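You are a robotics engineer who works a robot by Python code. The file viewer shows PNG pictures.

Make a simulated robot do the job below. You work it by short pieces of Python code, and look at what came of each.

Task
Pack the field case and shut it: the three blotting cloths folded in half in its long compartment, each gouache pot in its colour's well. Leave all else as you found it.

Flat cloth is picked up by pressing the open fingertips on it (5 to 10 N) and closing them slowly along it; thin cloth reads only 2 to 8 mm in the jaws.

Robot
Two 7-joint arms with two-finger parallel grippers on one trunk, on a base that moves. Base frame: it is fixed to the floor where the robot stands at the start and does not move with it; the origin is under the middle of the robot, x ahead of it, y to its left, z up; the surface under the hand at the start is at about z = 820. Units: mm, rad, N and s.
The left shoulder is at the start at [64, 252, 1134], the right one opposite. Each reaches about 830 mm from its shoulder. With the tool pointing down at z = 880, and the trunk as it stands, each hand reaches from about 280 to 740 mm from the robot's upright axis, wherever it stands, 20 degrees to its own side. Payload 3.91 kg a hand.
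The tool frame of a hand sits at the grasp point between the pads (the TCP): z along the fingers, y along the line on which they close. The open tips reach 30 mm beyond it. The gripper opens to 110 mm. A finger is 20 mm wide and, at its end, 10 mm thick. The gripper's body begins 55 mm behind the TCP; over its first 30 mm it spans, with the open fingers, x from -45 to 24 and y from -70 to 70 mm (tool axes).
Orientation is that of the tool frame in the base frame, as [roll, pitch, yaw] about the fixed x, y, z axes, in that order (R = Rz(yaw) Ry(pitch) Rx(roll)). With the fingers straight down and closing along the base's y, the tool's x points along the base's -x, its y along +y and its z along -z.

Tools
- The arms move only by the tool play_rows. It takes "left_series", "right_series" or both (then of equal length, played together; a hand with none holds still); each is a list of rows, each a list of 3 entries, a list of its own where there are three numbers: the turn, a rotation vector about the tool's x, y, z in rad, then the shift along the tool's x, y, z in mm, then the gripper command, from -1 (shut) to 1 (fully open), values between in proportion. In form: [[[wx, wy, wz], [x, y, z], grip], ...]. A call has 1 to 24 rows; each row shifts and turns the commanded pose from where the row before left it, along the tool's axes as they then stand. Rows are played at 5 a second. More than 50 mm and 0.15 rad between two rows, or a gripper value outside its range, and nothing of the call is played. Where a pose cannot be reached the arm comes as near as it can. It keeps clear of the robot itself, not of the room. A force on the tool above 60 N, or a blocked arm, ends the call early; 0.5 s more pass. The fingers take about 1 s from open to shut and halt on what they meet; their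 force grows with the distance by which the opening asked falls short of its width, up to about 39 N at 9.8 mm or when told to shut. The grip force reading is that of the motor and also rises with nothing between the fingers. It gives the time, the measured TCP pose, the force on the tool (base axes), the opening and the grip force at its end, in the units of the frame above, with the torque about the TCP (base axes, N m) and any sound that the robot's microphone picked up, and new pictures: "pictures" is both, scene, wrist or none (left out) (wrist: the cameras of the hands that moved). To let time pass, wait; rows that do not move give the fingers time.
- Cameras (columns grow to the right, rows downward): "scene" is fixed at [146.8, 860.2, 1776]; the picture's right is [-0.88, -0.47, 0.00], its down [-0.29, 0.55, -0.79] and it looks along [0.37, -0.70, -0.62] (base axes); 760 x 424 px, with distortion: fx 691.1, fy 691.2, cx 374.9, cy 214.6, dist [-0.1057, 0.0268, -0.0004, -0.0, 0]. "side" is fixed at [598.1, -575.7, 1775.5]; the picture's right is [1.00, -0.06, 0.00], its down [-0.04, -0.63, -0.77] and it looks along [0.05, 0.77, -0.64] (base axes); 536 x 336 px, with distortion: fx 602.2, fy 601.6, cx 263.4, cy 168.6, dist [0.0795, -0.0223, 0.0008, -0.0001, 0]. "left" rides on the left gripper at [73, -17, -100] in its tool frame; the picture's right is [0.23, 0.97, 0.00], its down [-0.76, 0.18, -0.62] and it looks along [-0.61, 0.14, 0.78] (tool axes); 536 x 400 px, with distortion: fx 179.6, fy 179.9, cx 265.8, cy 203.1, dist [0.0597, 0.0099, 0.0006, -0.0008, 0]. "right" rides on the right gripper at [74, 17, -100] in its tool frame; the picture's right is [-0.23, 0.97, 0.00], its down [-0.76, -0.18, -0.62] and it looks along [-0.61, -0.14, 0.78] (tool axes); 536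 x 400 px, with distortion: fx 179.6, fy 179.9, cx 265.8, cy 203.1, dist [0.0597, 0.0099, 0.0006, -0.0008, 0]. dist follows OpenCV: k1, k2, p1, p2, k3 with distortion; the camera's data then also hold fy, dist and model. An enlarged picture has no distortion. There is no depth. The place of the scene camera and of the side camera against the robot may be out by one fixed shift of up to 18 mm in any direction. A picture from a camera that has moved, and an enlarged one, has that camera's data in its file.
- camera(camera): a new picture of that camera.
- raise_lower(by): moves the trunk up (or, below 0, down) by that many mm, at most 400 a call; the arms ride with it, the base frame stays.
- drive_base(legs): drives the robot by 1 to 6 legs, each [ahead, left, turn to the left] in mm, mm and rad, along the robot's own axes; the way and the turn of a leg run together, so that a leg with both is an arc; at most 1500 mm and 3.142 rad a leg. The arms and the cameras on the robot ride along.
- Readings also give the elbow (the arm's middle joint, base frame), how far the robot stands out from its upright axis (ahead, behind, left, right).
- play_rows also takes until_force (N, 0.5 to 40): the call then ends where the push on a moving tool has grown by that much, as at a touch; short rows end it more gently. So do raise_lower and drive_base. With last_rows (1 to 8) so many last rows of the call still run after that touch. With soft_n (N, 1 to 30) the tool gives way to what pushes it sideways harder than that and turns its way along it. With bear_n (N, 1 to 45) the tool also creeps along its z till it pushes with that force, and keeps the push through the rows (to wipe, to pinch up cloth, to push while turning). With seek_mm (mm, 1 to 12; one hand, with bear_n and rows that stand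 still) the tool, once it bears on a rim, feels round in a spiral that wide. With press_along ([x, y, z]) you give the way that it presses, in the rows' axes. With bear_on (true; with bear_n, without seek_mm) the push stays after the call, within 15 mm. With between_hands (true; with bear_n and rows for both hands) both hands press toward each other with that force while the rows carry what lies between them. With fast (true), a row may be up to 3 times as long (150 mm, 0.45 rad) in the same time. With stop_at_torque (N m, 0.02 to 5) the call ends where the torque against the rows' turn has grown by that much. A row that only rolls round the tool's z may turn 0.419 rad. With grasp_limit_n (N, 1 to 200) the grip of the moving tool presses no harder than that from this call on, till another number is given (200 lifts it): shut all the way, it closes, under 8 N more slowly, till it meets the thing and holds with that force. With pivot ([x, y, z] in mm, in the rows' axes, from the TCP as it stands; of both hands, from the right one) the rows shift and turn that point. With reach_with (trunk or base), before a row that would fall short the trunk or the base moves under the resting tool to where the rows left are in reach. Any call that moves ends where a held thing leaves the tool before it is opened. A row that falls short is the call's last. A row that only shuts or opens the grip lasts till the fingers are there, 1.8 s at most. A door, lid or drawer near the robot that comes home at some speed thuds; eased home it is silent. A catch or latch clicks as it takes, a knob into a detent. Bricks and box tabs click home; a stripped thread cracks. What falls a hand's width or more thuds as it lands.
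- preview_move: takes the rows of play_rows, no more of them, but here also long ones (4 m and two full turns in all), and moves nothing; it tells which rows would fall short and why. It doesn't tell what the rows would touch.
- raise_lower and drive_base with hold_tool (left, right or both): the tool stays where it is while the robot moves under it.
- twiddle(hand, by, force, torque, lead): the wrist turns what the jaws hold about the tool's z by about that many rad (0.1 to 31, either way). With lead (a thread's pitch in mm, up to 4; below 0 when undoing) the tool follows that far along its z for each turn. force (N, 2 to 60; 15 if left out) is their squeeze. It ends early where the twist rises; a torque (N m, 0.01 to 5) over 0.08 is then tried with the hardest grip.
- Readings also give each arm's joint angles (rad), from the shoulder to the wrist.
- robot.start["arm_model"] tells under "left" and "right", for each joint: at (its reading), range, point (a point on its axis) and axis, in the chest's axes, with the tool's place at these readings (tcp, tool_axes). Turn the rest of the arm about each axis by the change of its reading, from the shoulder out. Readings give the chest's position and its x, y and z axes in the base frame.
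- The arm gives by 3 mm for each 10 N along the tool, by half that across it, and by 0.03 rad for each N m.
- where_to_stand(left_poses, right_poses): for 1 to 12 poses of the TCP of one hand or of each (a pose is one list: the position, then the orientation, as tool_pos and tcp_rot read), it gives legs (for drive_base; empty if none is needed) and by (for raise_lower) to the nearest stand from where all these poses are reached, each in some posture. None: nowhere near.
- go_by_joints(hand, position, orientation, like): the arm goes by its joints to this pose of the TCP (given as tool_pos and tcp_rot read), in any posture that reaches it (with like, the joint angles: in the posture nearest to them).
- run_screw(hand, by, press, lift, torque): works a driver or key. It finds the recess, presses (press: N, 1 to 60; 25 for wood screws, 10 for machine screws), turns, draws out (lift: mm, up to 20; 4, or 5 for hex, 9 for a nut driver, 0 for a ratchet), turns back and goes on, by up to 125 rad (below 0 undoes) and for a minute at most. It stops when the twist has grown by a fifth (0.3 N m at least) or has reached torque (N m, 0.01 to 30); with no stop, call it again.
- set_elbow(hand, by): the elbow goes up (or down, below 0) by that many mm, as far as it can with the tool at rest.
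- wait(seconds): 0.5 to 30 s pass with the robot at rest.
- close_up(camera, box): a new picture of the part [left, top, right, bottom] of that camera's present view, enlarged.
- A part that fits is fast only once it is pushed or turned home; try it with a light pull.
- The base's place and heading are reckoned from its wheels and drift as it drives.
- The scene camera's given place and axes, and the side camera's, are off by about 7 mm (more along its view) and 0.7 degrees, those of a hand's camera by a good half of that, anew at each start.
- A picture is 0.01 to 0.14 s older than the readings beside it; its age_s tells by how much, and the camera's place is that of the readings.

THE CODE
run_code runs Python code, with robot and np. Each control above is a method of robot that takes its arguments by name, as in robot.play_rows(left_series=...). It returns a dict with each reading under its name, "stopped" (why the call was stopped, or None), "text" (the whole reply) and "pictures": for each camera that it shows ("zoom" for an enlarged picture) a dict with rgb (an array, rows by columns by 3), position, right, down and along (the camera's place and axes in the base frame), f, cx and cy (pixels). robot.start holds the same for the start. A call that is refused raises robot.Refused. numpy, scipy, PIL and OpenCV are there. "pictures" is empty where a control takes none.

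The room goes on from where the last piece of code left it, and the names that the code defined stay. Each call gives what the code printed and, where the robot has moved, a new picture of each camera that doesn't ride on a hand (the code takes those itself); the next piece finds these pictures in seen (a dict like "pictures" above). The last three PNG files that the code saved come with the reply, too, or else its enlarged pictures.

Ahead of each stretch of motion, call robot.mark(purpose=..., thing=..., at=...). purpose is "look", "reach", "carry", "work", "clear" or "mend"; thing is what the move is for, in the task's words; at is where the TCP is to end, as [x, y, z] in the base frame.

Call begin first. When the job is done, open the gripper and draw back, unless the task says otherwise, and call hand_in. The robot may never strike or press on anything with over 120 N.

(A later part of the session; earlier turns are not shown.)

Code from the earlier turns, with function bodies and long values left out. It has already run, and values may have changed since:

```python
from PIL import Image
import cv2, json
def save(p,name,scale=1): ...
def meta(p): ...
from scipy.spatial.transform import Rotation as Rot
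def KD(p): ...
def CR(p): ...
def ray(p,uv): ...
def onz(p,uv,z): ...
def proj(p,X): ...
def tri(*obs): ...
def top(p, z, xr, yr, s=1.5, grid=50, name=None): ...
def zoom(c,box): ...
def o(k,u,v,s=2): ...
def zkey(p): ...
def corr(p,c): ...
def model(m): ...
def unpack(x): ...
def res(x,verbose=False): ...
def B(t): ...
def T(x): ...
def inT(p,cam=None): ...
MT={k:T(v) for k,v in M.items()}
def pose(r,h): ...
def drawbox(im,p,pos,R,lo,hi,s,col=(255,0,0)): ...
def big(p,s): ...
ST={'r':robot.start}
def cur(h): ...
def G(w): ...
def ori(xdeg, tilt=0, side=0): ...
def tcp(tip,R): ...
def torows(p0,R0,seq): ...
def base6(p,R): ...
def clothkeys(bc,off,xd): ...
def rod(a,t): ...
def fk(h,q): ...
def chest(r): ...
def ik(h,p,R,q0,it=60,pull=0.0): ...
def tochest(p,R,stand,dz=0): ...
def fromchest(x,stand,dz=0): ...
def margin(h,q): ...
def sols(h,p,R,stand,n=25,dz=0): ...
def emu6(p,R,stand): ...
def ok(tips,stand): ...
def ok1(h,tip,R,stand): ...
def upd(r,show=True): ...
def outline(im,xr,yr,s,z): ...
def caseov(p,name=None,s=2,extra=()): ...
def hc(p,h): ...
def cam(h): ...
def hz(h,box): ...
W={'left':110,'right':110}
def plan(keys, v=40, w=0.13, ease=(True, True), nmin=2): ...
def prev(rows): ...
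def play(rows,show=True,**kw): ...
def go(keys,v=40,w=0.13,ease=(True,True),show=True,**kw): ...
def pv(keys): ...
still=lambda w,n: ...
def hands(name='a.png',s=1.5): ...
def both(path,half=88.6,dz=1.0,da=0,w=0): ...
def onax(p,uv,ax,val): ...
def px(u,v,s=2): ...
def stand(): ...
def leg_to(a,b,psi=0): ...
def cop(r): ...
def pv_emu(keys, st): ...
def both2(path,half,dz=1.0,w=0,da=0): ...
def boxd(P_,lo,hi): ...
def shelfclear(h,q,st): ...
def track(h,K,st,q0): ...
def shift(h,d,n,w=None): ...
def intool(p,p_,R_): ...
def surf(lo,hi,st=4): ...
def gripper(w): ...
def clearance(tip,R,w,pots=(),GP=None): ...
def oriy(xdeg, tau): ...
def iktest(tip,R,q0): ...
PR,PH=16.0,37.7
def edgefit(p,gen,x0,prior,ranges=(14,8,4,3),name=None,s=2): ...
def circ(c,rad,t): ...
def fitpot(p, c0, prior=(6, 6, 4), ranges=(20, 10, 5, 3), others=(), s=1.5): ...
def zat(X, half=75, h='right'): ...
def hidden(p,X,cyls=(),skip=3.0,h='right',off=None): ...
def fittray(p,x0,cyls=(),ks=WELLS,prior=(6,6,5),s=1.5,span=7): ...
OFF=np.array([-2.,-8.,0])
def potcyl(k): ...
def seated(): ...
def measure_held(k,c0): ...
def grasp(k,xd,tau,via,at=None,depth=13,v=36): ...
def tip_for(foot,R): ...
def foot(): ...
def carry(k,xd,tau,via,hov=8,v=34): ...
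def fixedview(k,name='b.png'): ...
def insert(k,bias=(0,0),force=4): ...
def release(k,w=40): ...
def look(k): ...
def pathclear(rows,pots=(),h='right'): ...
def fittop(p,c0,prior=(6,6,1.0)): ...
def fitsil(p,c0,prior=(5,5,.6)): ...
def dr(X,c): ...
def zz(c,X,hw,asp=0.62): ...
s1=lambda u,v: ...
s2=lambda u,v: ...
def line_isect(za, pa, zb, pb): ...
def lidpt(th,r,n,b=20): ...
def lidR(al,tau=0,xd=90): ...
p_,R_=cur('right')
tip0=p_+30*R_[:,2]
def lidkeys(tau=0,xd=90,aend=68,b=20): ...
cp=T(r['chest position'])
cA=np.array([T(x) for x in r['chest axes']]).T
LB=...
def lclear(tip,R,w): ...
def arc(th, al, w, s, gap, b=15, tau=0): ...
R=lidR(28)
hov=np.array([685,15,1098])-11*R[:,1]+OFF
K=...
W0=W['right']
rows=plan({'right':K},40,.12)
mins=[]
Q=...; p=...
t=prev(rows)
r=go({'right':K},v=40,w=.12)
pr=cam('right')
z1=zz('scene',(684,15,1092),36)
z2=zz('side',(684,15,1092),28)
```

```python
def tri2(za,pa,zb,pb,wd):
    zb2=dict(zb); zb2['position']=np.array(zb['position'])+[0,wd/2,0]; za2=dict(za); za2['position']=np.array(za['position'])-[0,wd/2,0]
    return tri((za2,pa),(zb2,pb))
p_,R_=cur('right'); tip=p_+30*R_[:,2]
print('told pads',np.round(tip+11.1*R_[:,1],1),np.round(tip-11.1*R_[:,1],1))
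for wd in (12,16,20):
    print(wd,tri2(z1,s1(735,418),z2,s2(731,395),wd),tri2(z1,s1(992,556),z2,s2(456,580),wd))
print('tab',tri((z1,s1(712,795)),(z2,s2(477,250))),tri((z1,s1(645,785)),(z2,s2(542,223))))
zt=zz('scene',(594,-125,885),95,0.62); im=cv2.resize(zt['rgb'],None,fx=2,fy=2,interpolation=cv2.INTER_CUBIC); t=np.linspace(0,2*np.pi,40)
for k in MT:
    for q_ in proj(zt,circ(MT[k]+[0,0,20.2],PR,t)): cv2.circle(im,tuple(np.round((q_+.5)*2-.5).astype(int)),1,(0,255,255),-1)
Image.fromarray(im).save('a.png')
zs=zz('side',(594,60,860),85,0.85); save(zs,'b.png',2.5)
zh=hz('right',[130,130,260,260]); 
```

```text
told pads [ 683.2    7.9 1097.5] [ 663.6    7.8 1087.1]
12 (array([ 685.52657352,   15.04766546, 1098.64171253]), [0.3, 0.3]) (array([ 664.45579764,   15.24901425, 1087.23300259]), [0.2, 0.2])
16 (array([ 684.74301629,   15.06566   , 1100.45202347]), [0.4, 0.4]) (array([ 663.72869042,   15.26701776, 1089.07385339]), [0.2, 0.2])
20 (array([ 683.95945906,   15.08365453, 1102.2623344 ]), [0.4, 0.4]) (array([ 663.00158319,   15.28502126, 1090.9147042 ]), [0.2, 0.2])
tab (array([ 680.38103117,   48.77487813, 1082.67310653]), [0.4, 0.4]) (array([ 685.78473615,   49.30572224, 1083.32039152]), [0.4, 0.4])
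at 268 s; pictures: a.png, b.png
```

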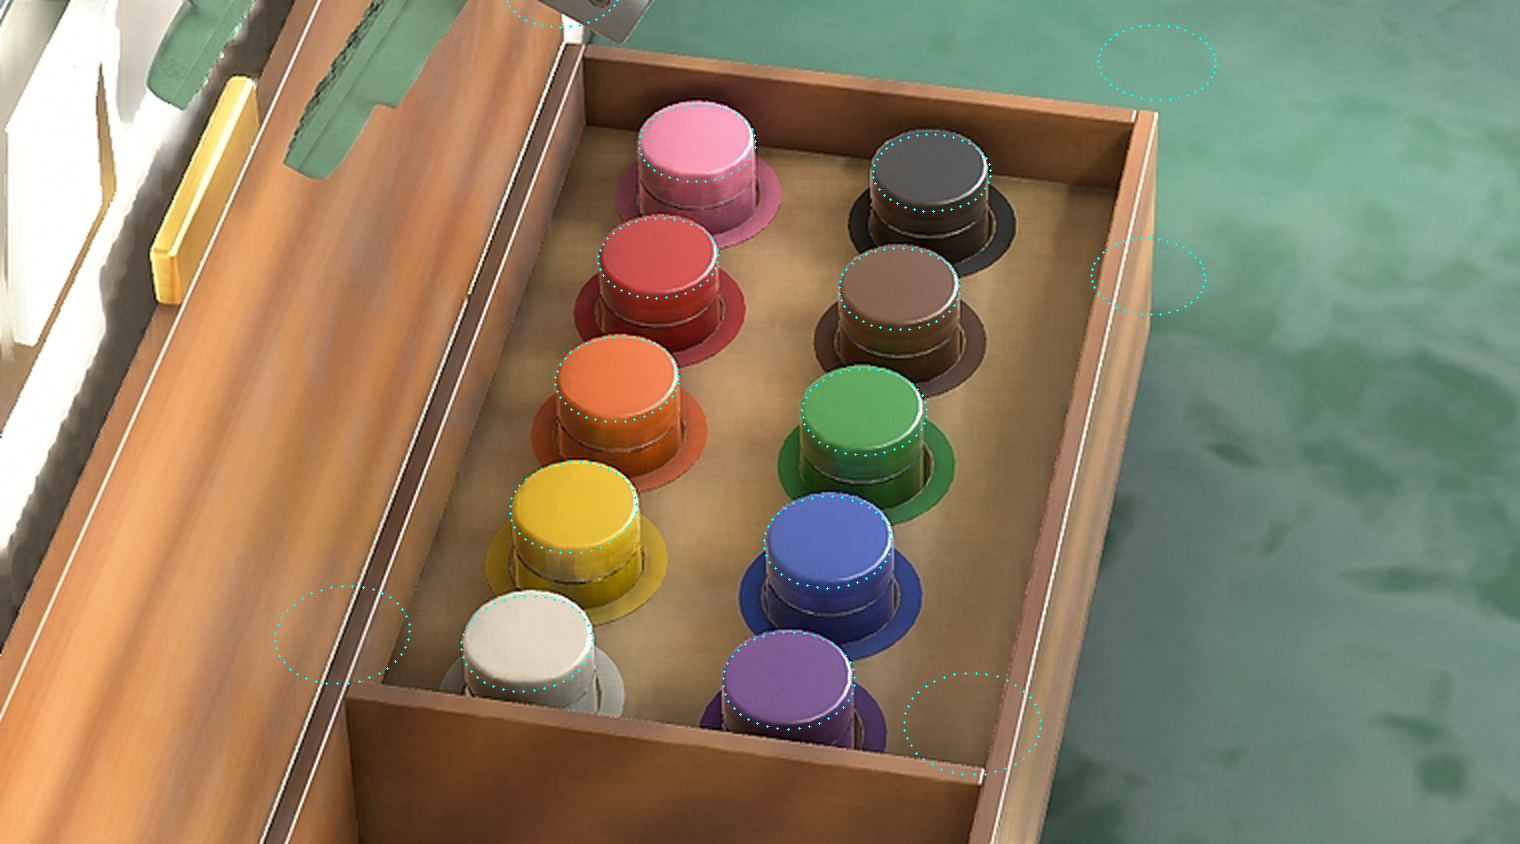

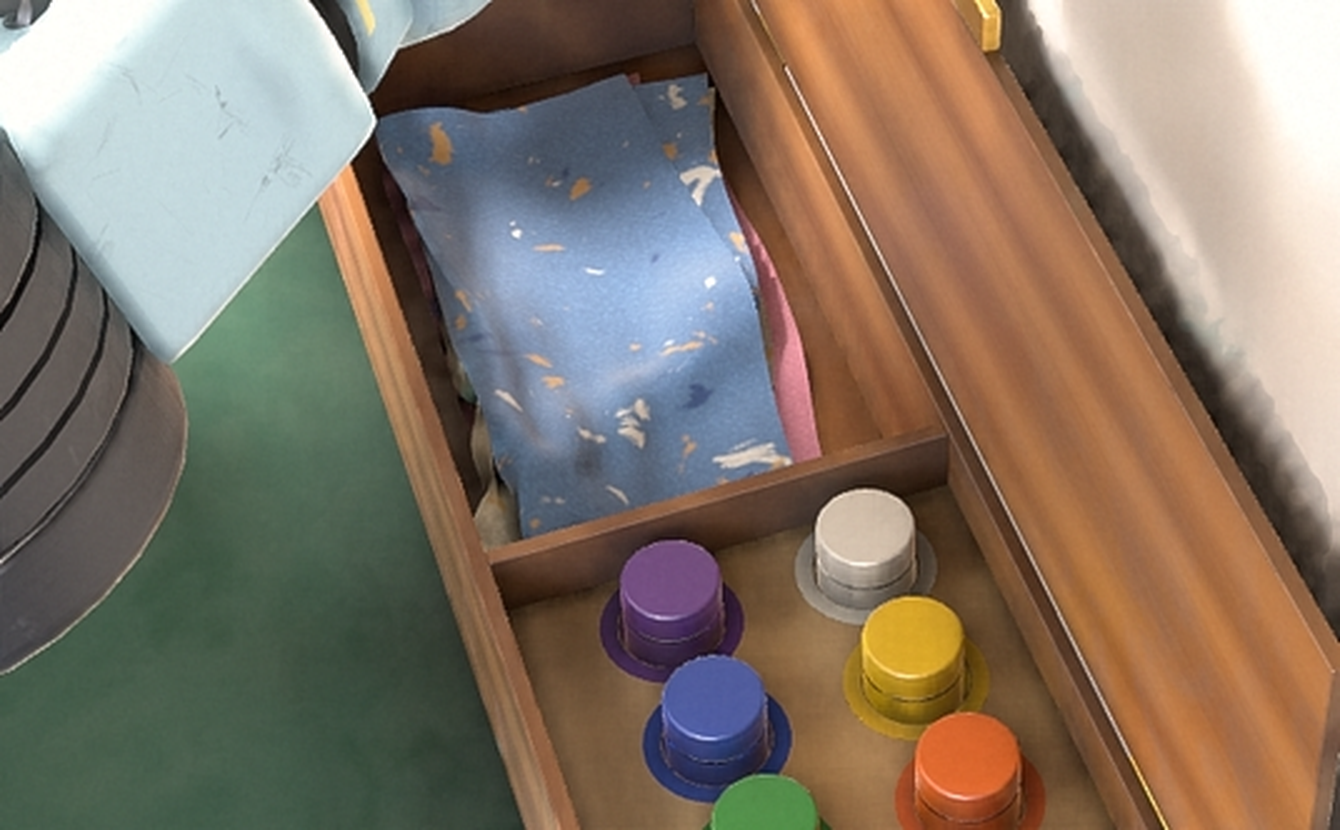

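```python
OFFL=np.array([-1.2,-7.3,-1.5])
def cage(th,al=None,s=None,w=22,b=15):
    al=np.interp(th,[0,20,45,90],[28,29,40,55]) if al is None else al; s=np.interp(th,[0,12,70,90],[16,19,19,14]) if s is None else s
    t=np.radians(al); f=np.array([np.sin(t),0,-np.cos(t)]); y=np.array([np.cos(t),0,np.sin(t)]); ph=np.radians(al-th)
    return lidpt(th,185.9,3,b)+s*f-s*np.tan(ph)/2*y+OFFL,lidR(al,np.interp(th,[40,90],[0,5])),w
R=lidR(28)
K=[(np.array([678.3,15,1083.5])+OFFL,R,22),(np.array([678.3,15,1073])+OFFL,R,22),(np.array([674,15,1067.5])+OFFL,R,22),cage(6)]
for k in K: print(np.round(k[0]-OFFL,1),[float(v) for v in lclear(k[0]-OFFL,k[1],22)])
robot.mark(purpose='work',thing='lid of the field case',at=B(tcp(*cage(90)[:2])).tolist())
r=go({'right':K},v=5.5,ease=(False,False),until_force=4)
z1=zz('scene',(674,15,1075),40); z2=zz('side',(674,15,1075),32); save(z1,'b.png',2); save(z2,'c.png',2.5)
```

```text
[ 678.3   15.  1083.5] [16.2, 5.6, 4.5, 9.8, 29.7]
[ 678.3   15.  1073. ] [11.1, -0.2, 4.5, 9.8, 28.1]
[ 674.    15.  1067.5] [5.5, -2.7, 8.8, 12.8, 28.0]
[ 666.1   15.  1065.6] [5.4, -2.8, 16.7, 20.1, 29.0]
t 269.4 stopped stopped in row 6 (right hand): the force on the tool changed by as much as was asked; the commanded pose now lies on the row's line, as far along as the tool got base [-28.2, 137.8, 0.29] chest [13.7, 153.8, 1147.2]
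  left tip [429.1 329.8 988.5] z [ 0.003  0.002 -1.   ] xdeg 125.2 w 61.0 gf 0.0 F [0.3 0.  0.3] q [ 2.23  0.82 -1.57  2.12  1.76 -1.63  0.35]
  right tip [ 678.1    7.5 1070.9] z [ 0.469  0.    -0.883] xdeg 90.0 w 22.2 gf 0.1 F [-0.  -0.5 -1.1] q [ 2.4   0.43 -1.76  1.39 -1.64  1.31 -0.59]
  > right joints allow a turn about the tool's z of: [3.665, -2.269] | stopped in row 6 (right hand): the force on the tool changed by as much as was asked; the commanded pose now lies on the row's line, as far along as the tool got
at 269 s; pictures: scene, side, b.png, c.png
```

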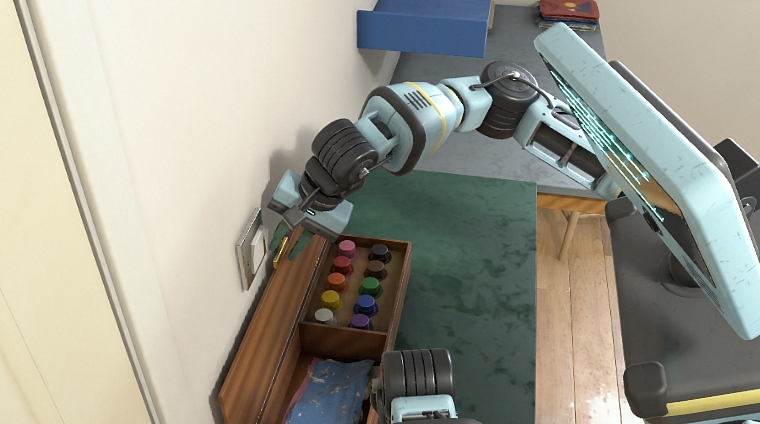

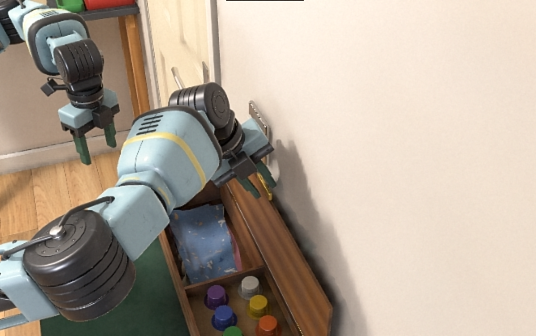

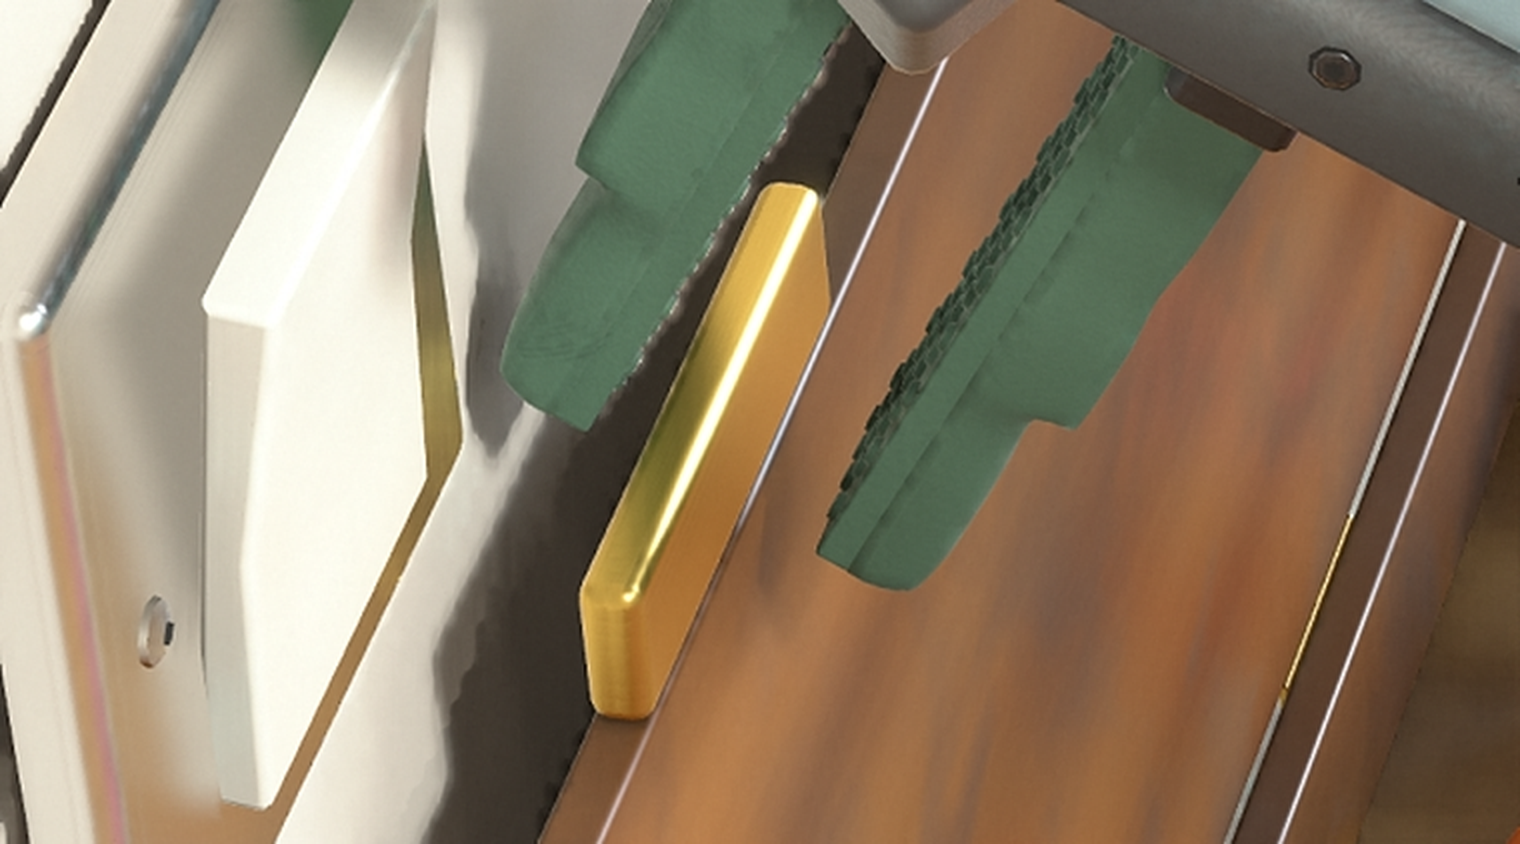

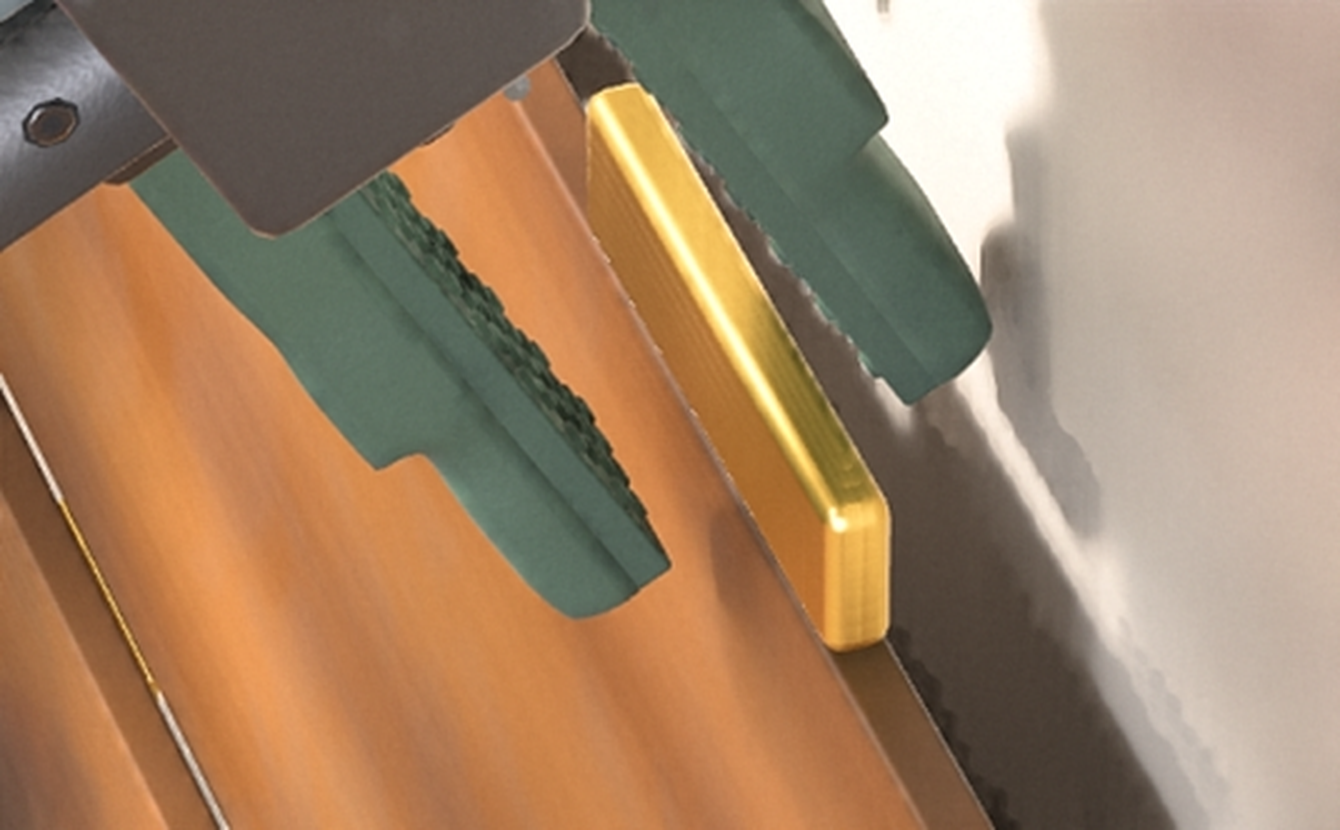

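```python
Xa=tri((z1,s1(640,602)),(z2,s2(586,98))); Xb=tri((z1,s1(580,592)),(z2,s2(642,80))); print(Xa,Xb)
print(tri2(z1,s1(586,431),z2,s2(909,406),14),tri2(z1,s1(817,551),z2,s2(672,567),14))
p_,R_=cur('right'); print(p_+30*R_[:,2]-OFFL); print(ST['r']['text'][-700:])
```

```text
(array([ 676.67895218,   49.0095306 , 1083.1225658 ]), [0.6, 0.6]) (array([ 682.02348443,   49.21090504, 1083.5219274 ]), [0.4, 0.4])
(array([ 690.60736705,   14.792472  , 1077.7849045 ]), [0.4, 0.4]) (array([ 669.42201749,   14.71882321, 1066.42618847]), [0.4, 0.4])
[ 679.25290525   14.81859919 1072.41017045]
t_ft_force: [0.1, -0.5, -1.1]
right_moment: [0.06, -0.07, 0.02]
right_width: 22.2
right_gripper_force: 0.1
right_joint angles: [2.402, 0.429, -1.758, 1.393, -1.639, 1.314, -0.593]
right_elbow: [417.1, -107.0, 1245.9]
right joints allow a turn about the tool's z of: [3.665, -2.269]
trunk travel left (down, up): [-402.0, 113.0]
robot x, y, heading: [-28.2, 137.8, 0.29]
stands out: [690.0, 290.0, 540.0, 440.0]
chest position: [13.7, 153.8, 1147.2]
chest axes: [[0.8575, 0.2521, -0.4485], [-0.2821, 0.9594, 0.0], [0.4303, 0.1265, 0.8938]]
stopped in row 6 (right hand): the force on the tool changed by as much as was asked; the commanded pose now lies on the row's line, as far along as the tool got
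at 269 s; pictures: none, as the robot has not moved
```

```python
OFFL=np.array([-1.6,-7.2,-1.3])
def lead(th,b=15):
    al=np.interp(th,[0,20,45,90],[28,29,40,55]); s=np.interp(th,[0,5,12,20,32,70,90],[9,9.5,11.5,15,19,19,18]); w=np.interp(th,[0,12],[22,18])
    t=np.radians(al); f=np.array([np.sin(t),0,-np.cos(t)]); y=np.array([np.cos(t),0,np.sin(t)])
    P_=lidpt(th,185.9,6,b)+s*f if al>th else lidpt(th,185.9-s,6,b)
    return P_-w/2*y+OFFL,lidR(al,np.interp(th,[40,90],[0,5])),w
K=[lead(t) for t in(3,8,14,21,30,40,50,60,70,77,82)]
rows=plan({'right':K},21,.1); print(len(rows['right']),prev(rows)); print(np.round([k[0] for k in K],1))
r=go({'right':K},v=21,w=.1)
z1=zz('scene',(510,15,915),60); z2=zz('side',(510,15,915),48); save(z1,'b.png',2); save(z2,'c.png',2.5); save(cam('right'),'a.png',2)
```

```text
13 every row is in reach
[[ 667.2    7.8 1069. ]
 [ 652.3    7.8 1067.4]
 [ 634.7    7.8 1062.9]
 [ 614.5    7.8 1054.1]
 [ 590.6    7.8 1039.9]
 [ 566.     7.8 1022.4]
 [ 545.1    7.8 1002.1]
 [ 527.9    7.8  978.5]
 [ 515.     7.8  952.2]
 [ 508.5    7.8  932.7]
 [ 505.3    7.8  918.3]]
t 272.3 stopped None base [-28.2, 137.8, 0.29] chest [13.4, 153.5, 1147.9]
  left tip [429.1 329.7 988.5] z [ 0.003  0.002 -1.   ] xdeg 125.1 w 61.0 gf 0.0 F [ 0.5 -0.   0.3] q [ 2.23  0.82 -1.57  2.12  1.75 -1.62  0.35]
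  right tip [505.8   7.3 916.6] z [ 0.789 -0.067 -0.611] xdeg 87.0 w 18.6 gf 1.5 F [-1.6 -1.4 -2.4] q [ 2.2   0.54 -2.07  2.35 -2.61  1.57  0.45]
  > right joints allow a turn about the tool's z of: [2.967, -4.014]
at 272 s; pictures: scene, side, b.png, c.png, a.png
```

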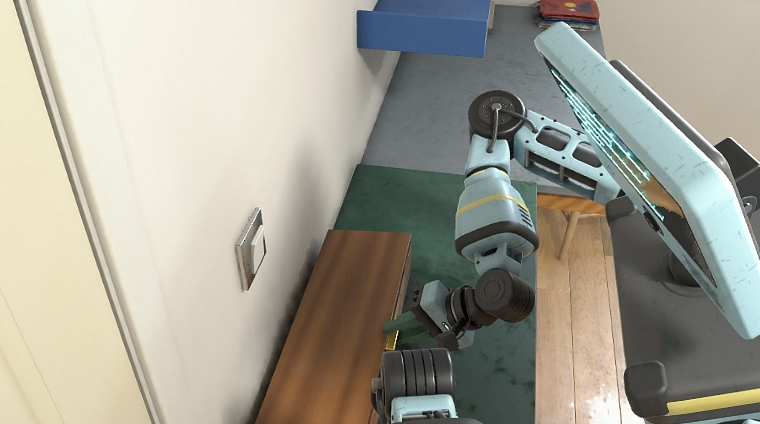

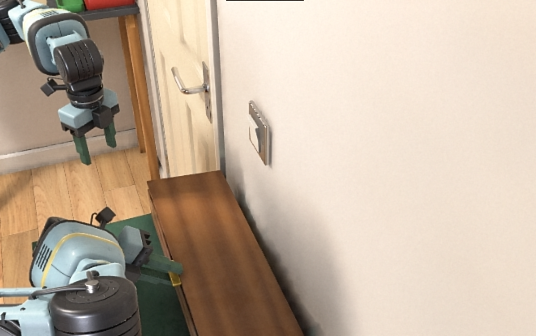

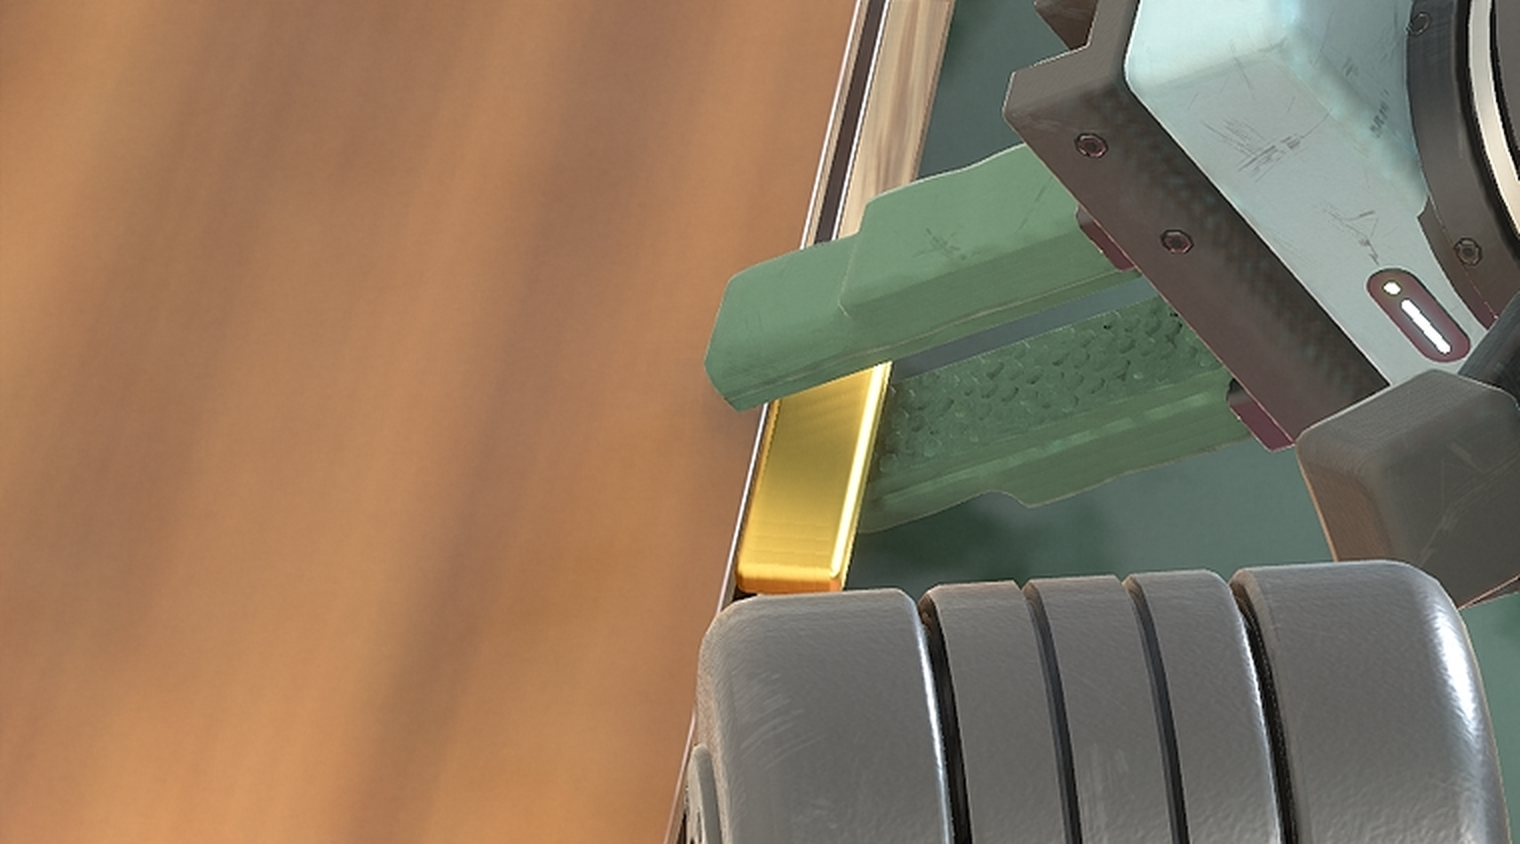

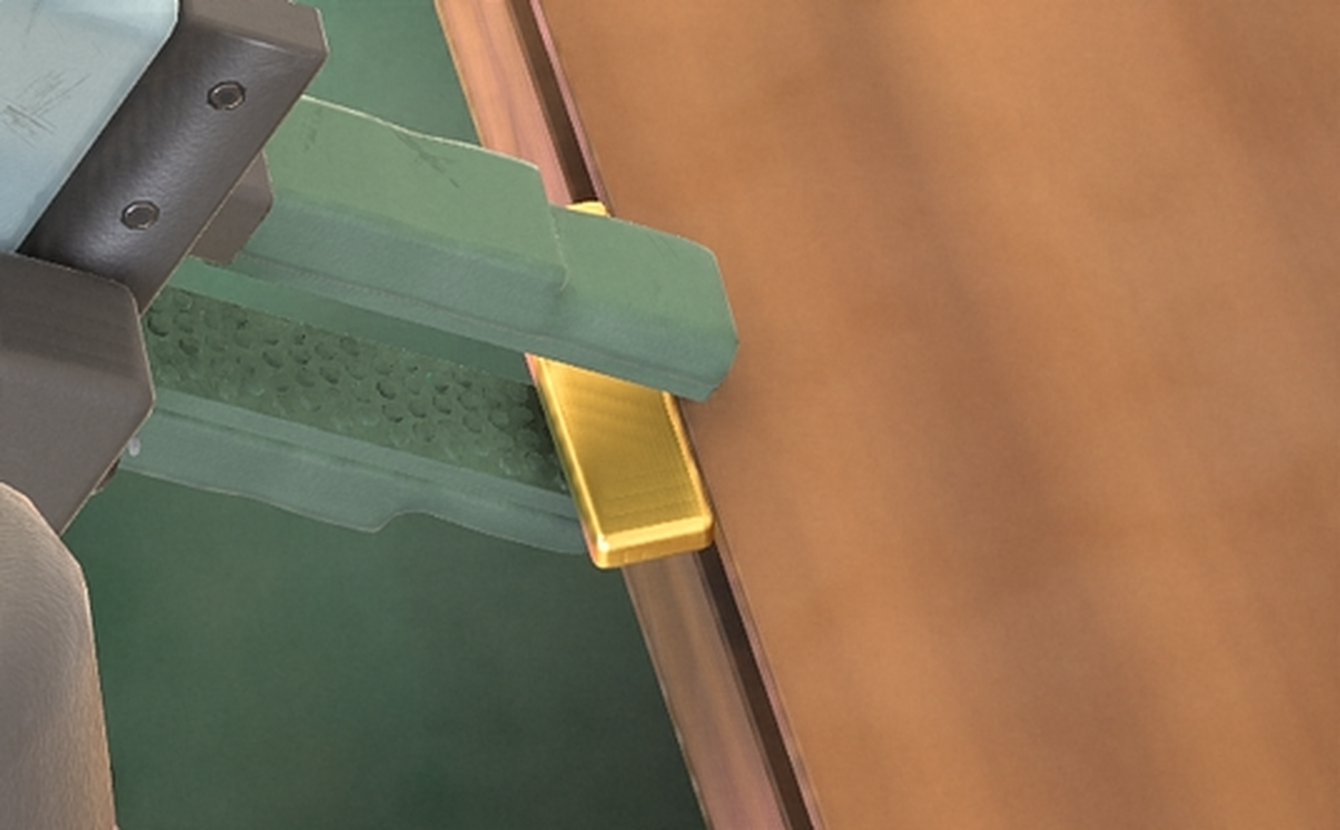

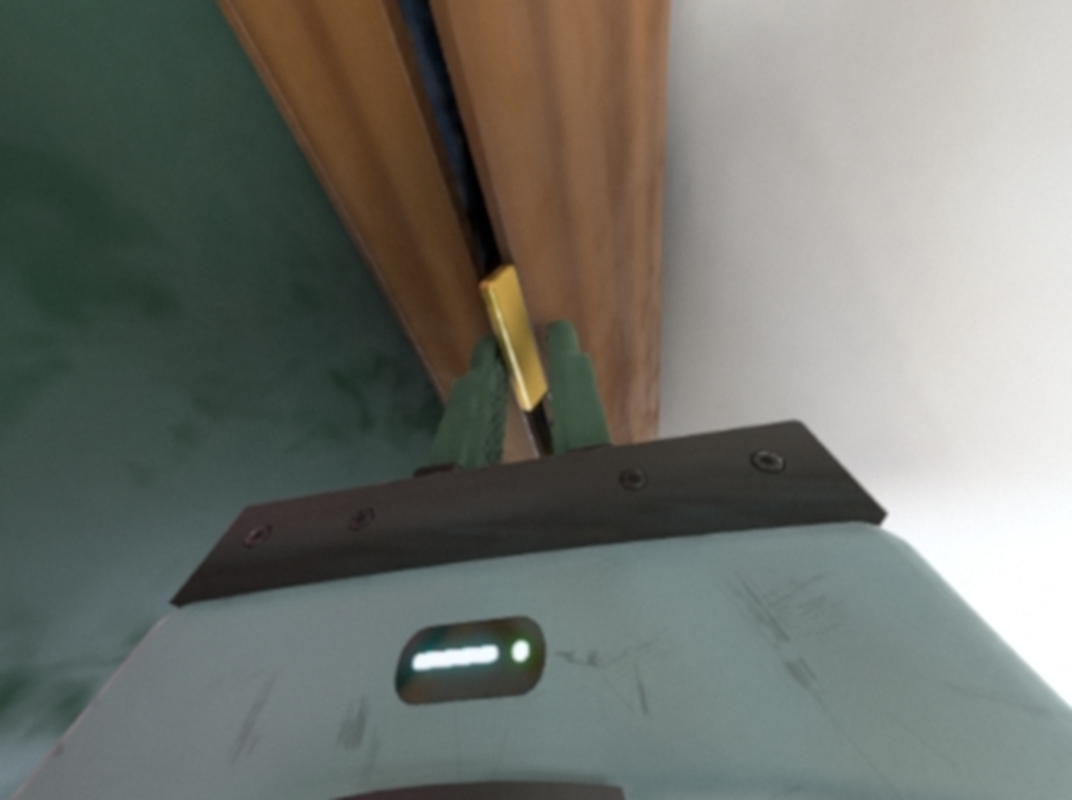

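```python
X,_=tri2(z1,s1(739,411),z2,s2(704,402),14); p_,R_=cur('right'); tip=p_+30*R_[:,2]
print('upper pad tip',X,'told',tip+10.2*R_[:,1],'diff',tip+10.2*R_[:,1]-X)
print('tab top front L',onax(z1,s1(840,573),1,48.7),'R',onax(z2,s2(596,549),1,-9.3))
print('lid top front edge', onax(z2,s2(716,530),1,-9.3))
for th in (84,86,88,90,92,94): 
    t_,Q,w_=lead(th); print(th,np.round(t_-OFFL,1),'lower pad tip',np.round(t_-OFFL-9*Q[:,1],1))
print(r['text'][-300:])
```

```text
upper pad tip [513.64113897  14.94541607 925.14988201] told [512.06348084   7.3451239  924.62730541] diff [-1.57765813 -7.60029217 -0.5225766 ]
tab top front L [493.92056472  48.7        923.83589345] R [494.92522826  -9.3        923.23129807]
lid top front edge [510.43344459  -9.3        920.44404333]
84 [505.9  15.  913.8] lower pad tip [500.5  15.  906.6]
86 [505.2  15.  907.9] lower pad tip [499.9  15.  900.7]
88 [504.7  15.  902. ] lower pad tip [499.4  15.  894.7]
90 [504.3  15.  896.1] lower pad tip [499.2  15.  888.8]
92 [504.2  15.  890.3] lower pad tip [499.1  15.  882.9]
94 [504.3  15.  884.4] lower pad tip [499.2  15.  877. ]
a turn about the tool's z of: [2.967, -4.014]
trunk travel left (down, up): [-402.0, 113.0]
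robot x, y, heading: [-28.2, 137.8, 0.29]
stands out: [510.0, 290.0, 540.0, 470.0]
chest position: [13.4, 153.5, 1147.9]
chest axes: [[0.858, 0.2523, -0.4474], [-0.282, 0.9594, 0.0], [0.4292, 0.1262, 0.8943]]
at 272 s; pictures: none, as the robot has not moved
```

```python
K=[lead(t) for t in(85,88,91,93.5)]
r=go({'right':K},v=3.6,ease=(False,False),until_force=9)
print(r['text'][-400:]); print([k for k in r if 'sound' in k], r.get('sound'))
z1=zz('scene',(510,15,900),60); z2=zz('side',(510,15,900),48); save(z1,'b.png',2); save(z2,'c.png',2.5); save(cam('right'),'a.png',2)
```

```text
t 274.5 stopped stopped in row 9 (right hand): the force on the tool changed by as much as was asked; the commanded pose now lies on the row's line, as far along as the tool got base [-28.1, 137.8, 0.29] chest [13.2, 153.6, 1148.6]
  left tip [428.9 329.9 988.4] z [ 0.003  0.002 -1.   ] xdeg 125.2 w 61.0 gf 0.0 F [0.3 0.  0.4] q [ 2.22  0.82 -1.57  2.12  1.75 -1.62  0.35]
  right tip [503.9   7.9 896.9] z [ 0.823 -0.089 -0.562] xdeg 85.7 w 18.8 gf 1.1 F [-0.4 -0.9  0. ] q [ 2.13  0.49 -2.12  2.33 -2.74  1.64  0.52]
  > right joints allow a turn about the tool's z of: [2.793, -4.014] | heard: thud | stopped in row 9 (right hand): the force on the tool changed by as much as was asked; the commanded pose now lies on the row's line, as far along as the tool got
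402.0, 112.0]
robot x, y, heading: [-28.1, 137.8, 0.29]
stands out: [510.0, 290.0, 540.0, 460.0]
chest position: [13.2, 153.6, 1148.6]
chest axes: [[0.8587, 0.2525, -0.446], [-0.2821, 0.9594, -0.0001], [0.4279, 0.1259, 0.895]]
heard: thud
stopped in row 9 (right hand): the force on the tool changed by as much as was asked; the commanded pose now lies on the row's line, as far along as the tool got
[] None
at 275 s; pictures: scene, side, b.png, c.png, a.png
```

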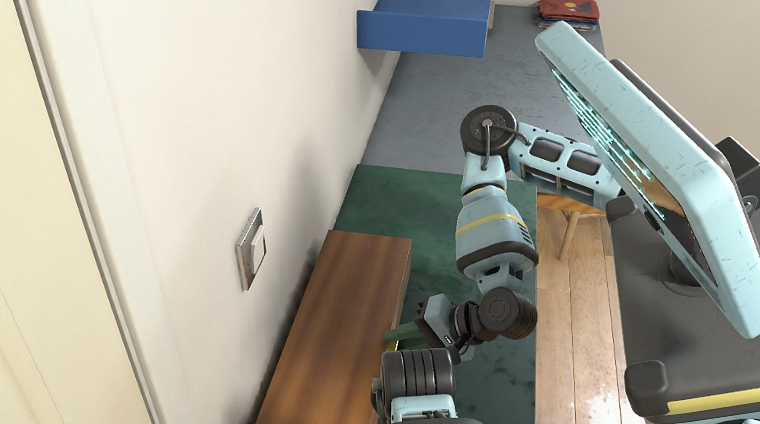

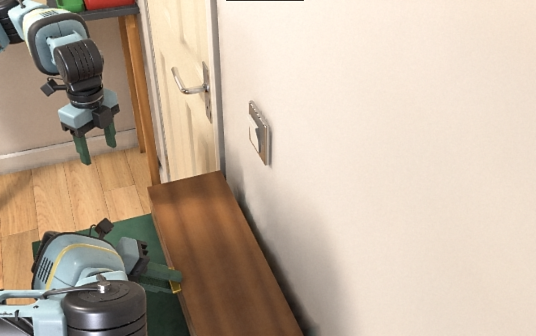

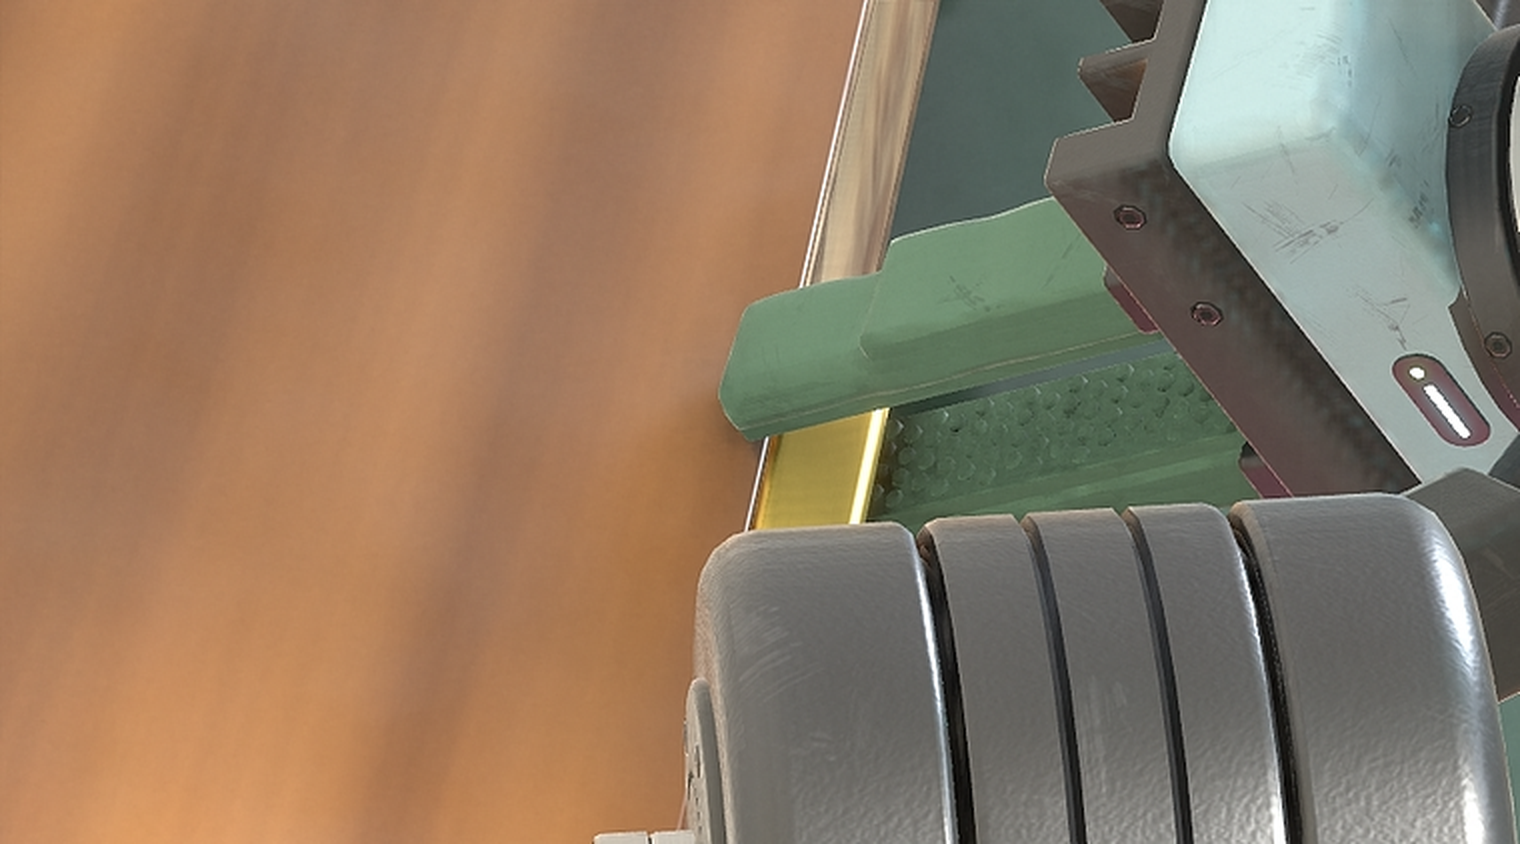

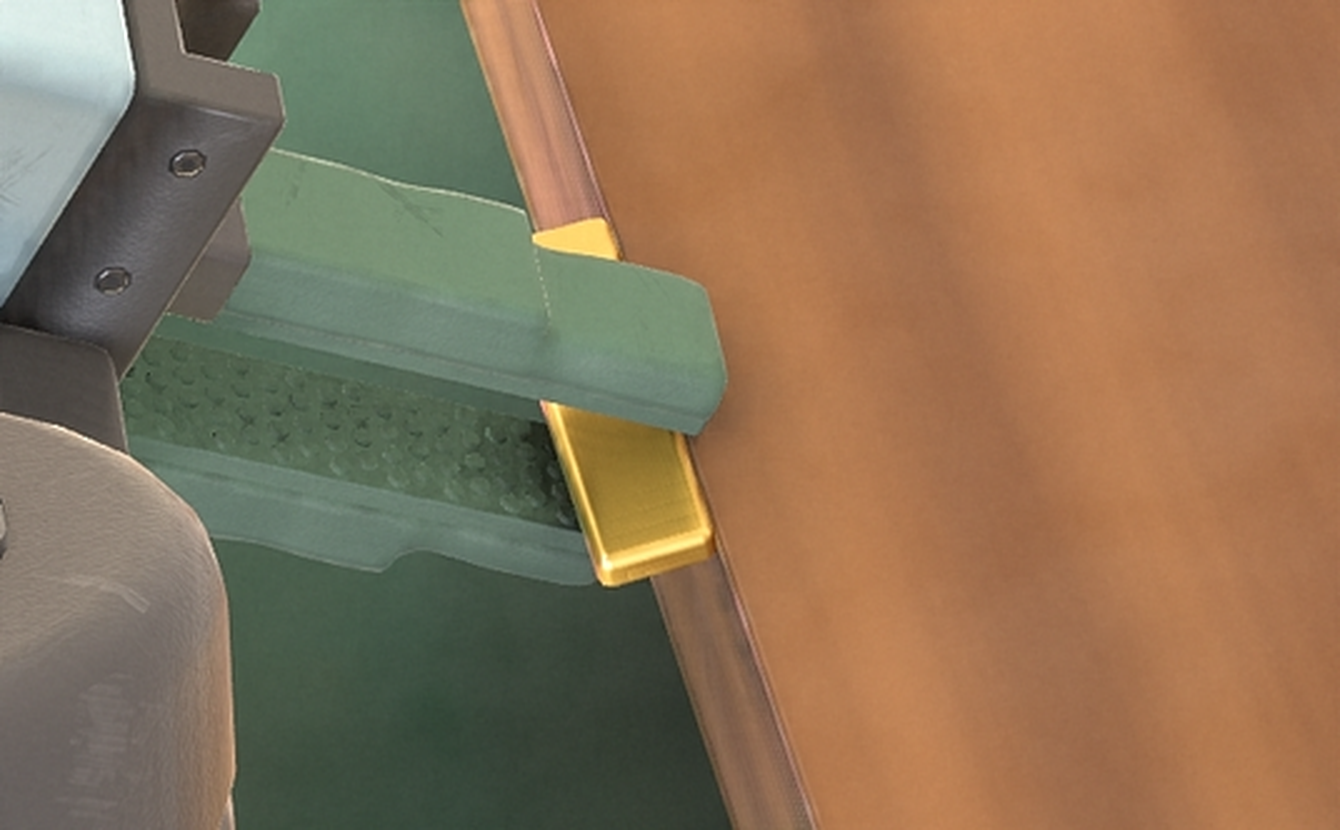

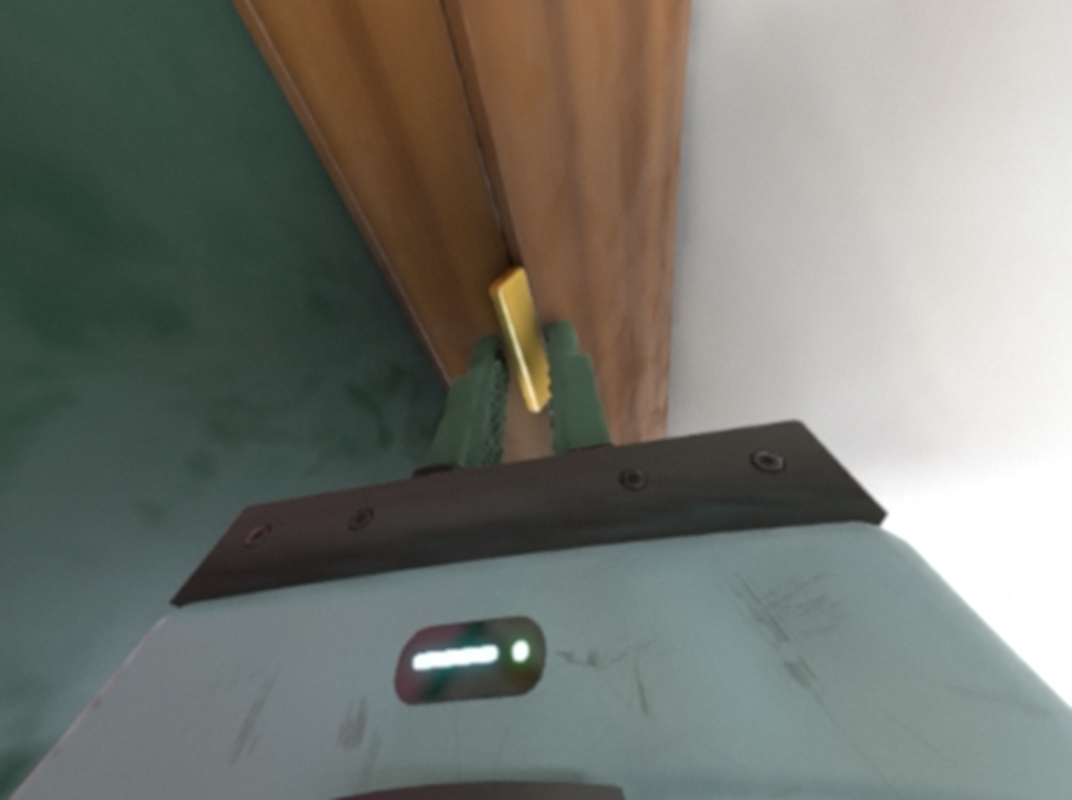

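```python
p_,R_=cur('right'); tip=p_+30*R_[:,2]
K=[(tip+[-12,0,2],lidR(54,5),28),(tip+[-40,-2,10],lidR(48,4),44),(np.array([425,-20,955]),lidR(30,0),70),(np.array([410,-55,1000]),lidR(15,-5),80)]
rows=plan({'right':K},36,.12); print(prev(rows))
SH=[((507.5,-251,818),(678,290,904)),((491.5,-9.5,897),(508,49,904))]
p,Q=cur('right')
for x in rows['right']:
    p=p+Q@np.array(x[1]); Q=Q@Rot.from_rotvec(x[0]).as_matrix(); X=gripper((x[2]+1)*55)@Q.T+p-OFFL; d=[]
    for lo,hi in SH:
        q=np.maximum(np.array(lo)-X,X-np.array(hi)); d.append(float(round((np.linalg.norm(np.maximum(q,0),axis=1)+np.minimum(q.max(1),0)).min(),1)))
    print(np.round(p+30*Q[:,2]),round((x[2]+1)*55),d); assert min(d)>0.5
robot.mark(purpose='clear',thing='lid of the field case',at=B(tcp(*K[-1][:2])).tolist())
r=go({'right':K},v=36,w=.12)
save(cam('right'),'a.png',2); save(cam('left'),'b.png',2)
z2=zz('side',(594,130,880),75); save(z2,'c.png',2.5)
```

```text
every row is in reach
[489.   8. 900.] 30 [11.3, 8.3]
[463.   6. 907.] 44 [34.0, 23.4]
[445.  -1. 922.] 54 [54.0, 43.9]
[432. -11. 941.] 63 [73.3, 64.5]
[423. -23. 960.] 71 [89.8, 82.4]
[415. -37. 979.] 75 [104.2, 99.4]
[411. -49. 993.] 79 [114.6, 112.6]
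[ 410.  -55. 1000.] 80 [119.2, 119.0]
t 276.6 stopped None base [-28.2, 137.8, 0.29] chest [13.6, 153.6, 1147.6]
  left tip [429.  329.8 988.6] z [ 0.003  0.002 -1.   ] xdeg 125.2 w 61.0 gf 0.2 F [0.3 0.  0.7] q [ 2.23  0.82 -1.57  2.12  1.76 -1.63  0.35]
  right tip [ 409.3  -54.5 1000.5] z [ 0.25   0.087 -0.964] xdeg 91.3 w 78.7 gf 0.1 F [ 0.8 -0.  -0.4] q [ 2.44  0.98 -1.73  2.39 -1.52  1.4  -0.18]
  > right joints allow a turn about the tool's z of: [3.142, -2.793]
at 277 s; pictures: scene, side, a.png, b.png, c.png
```

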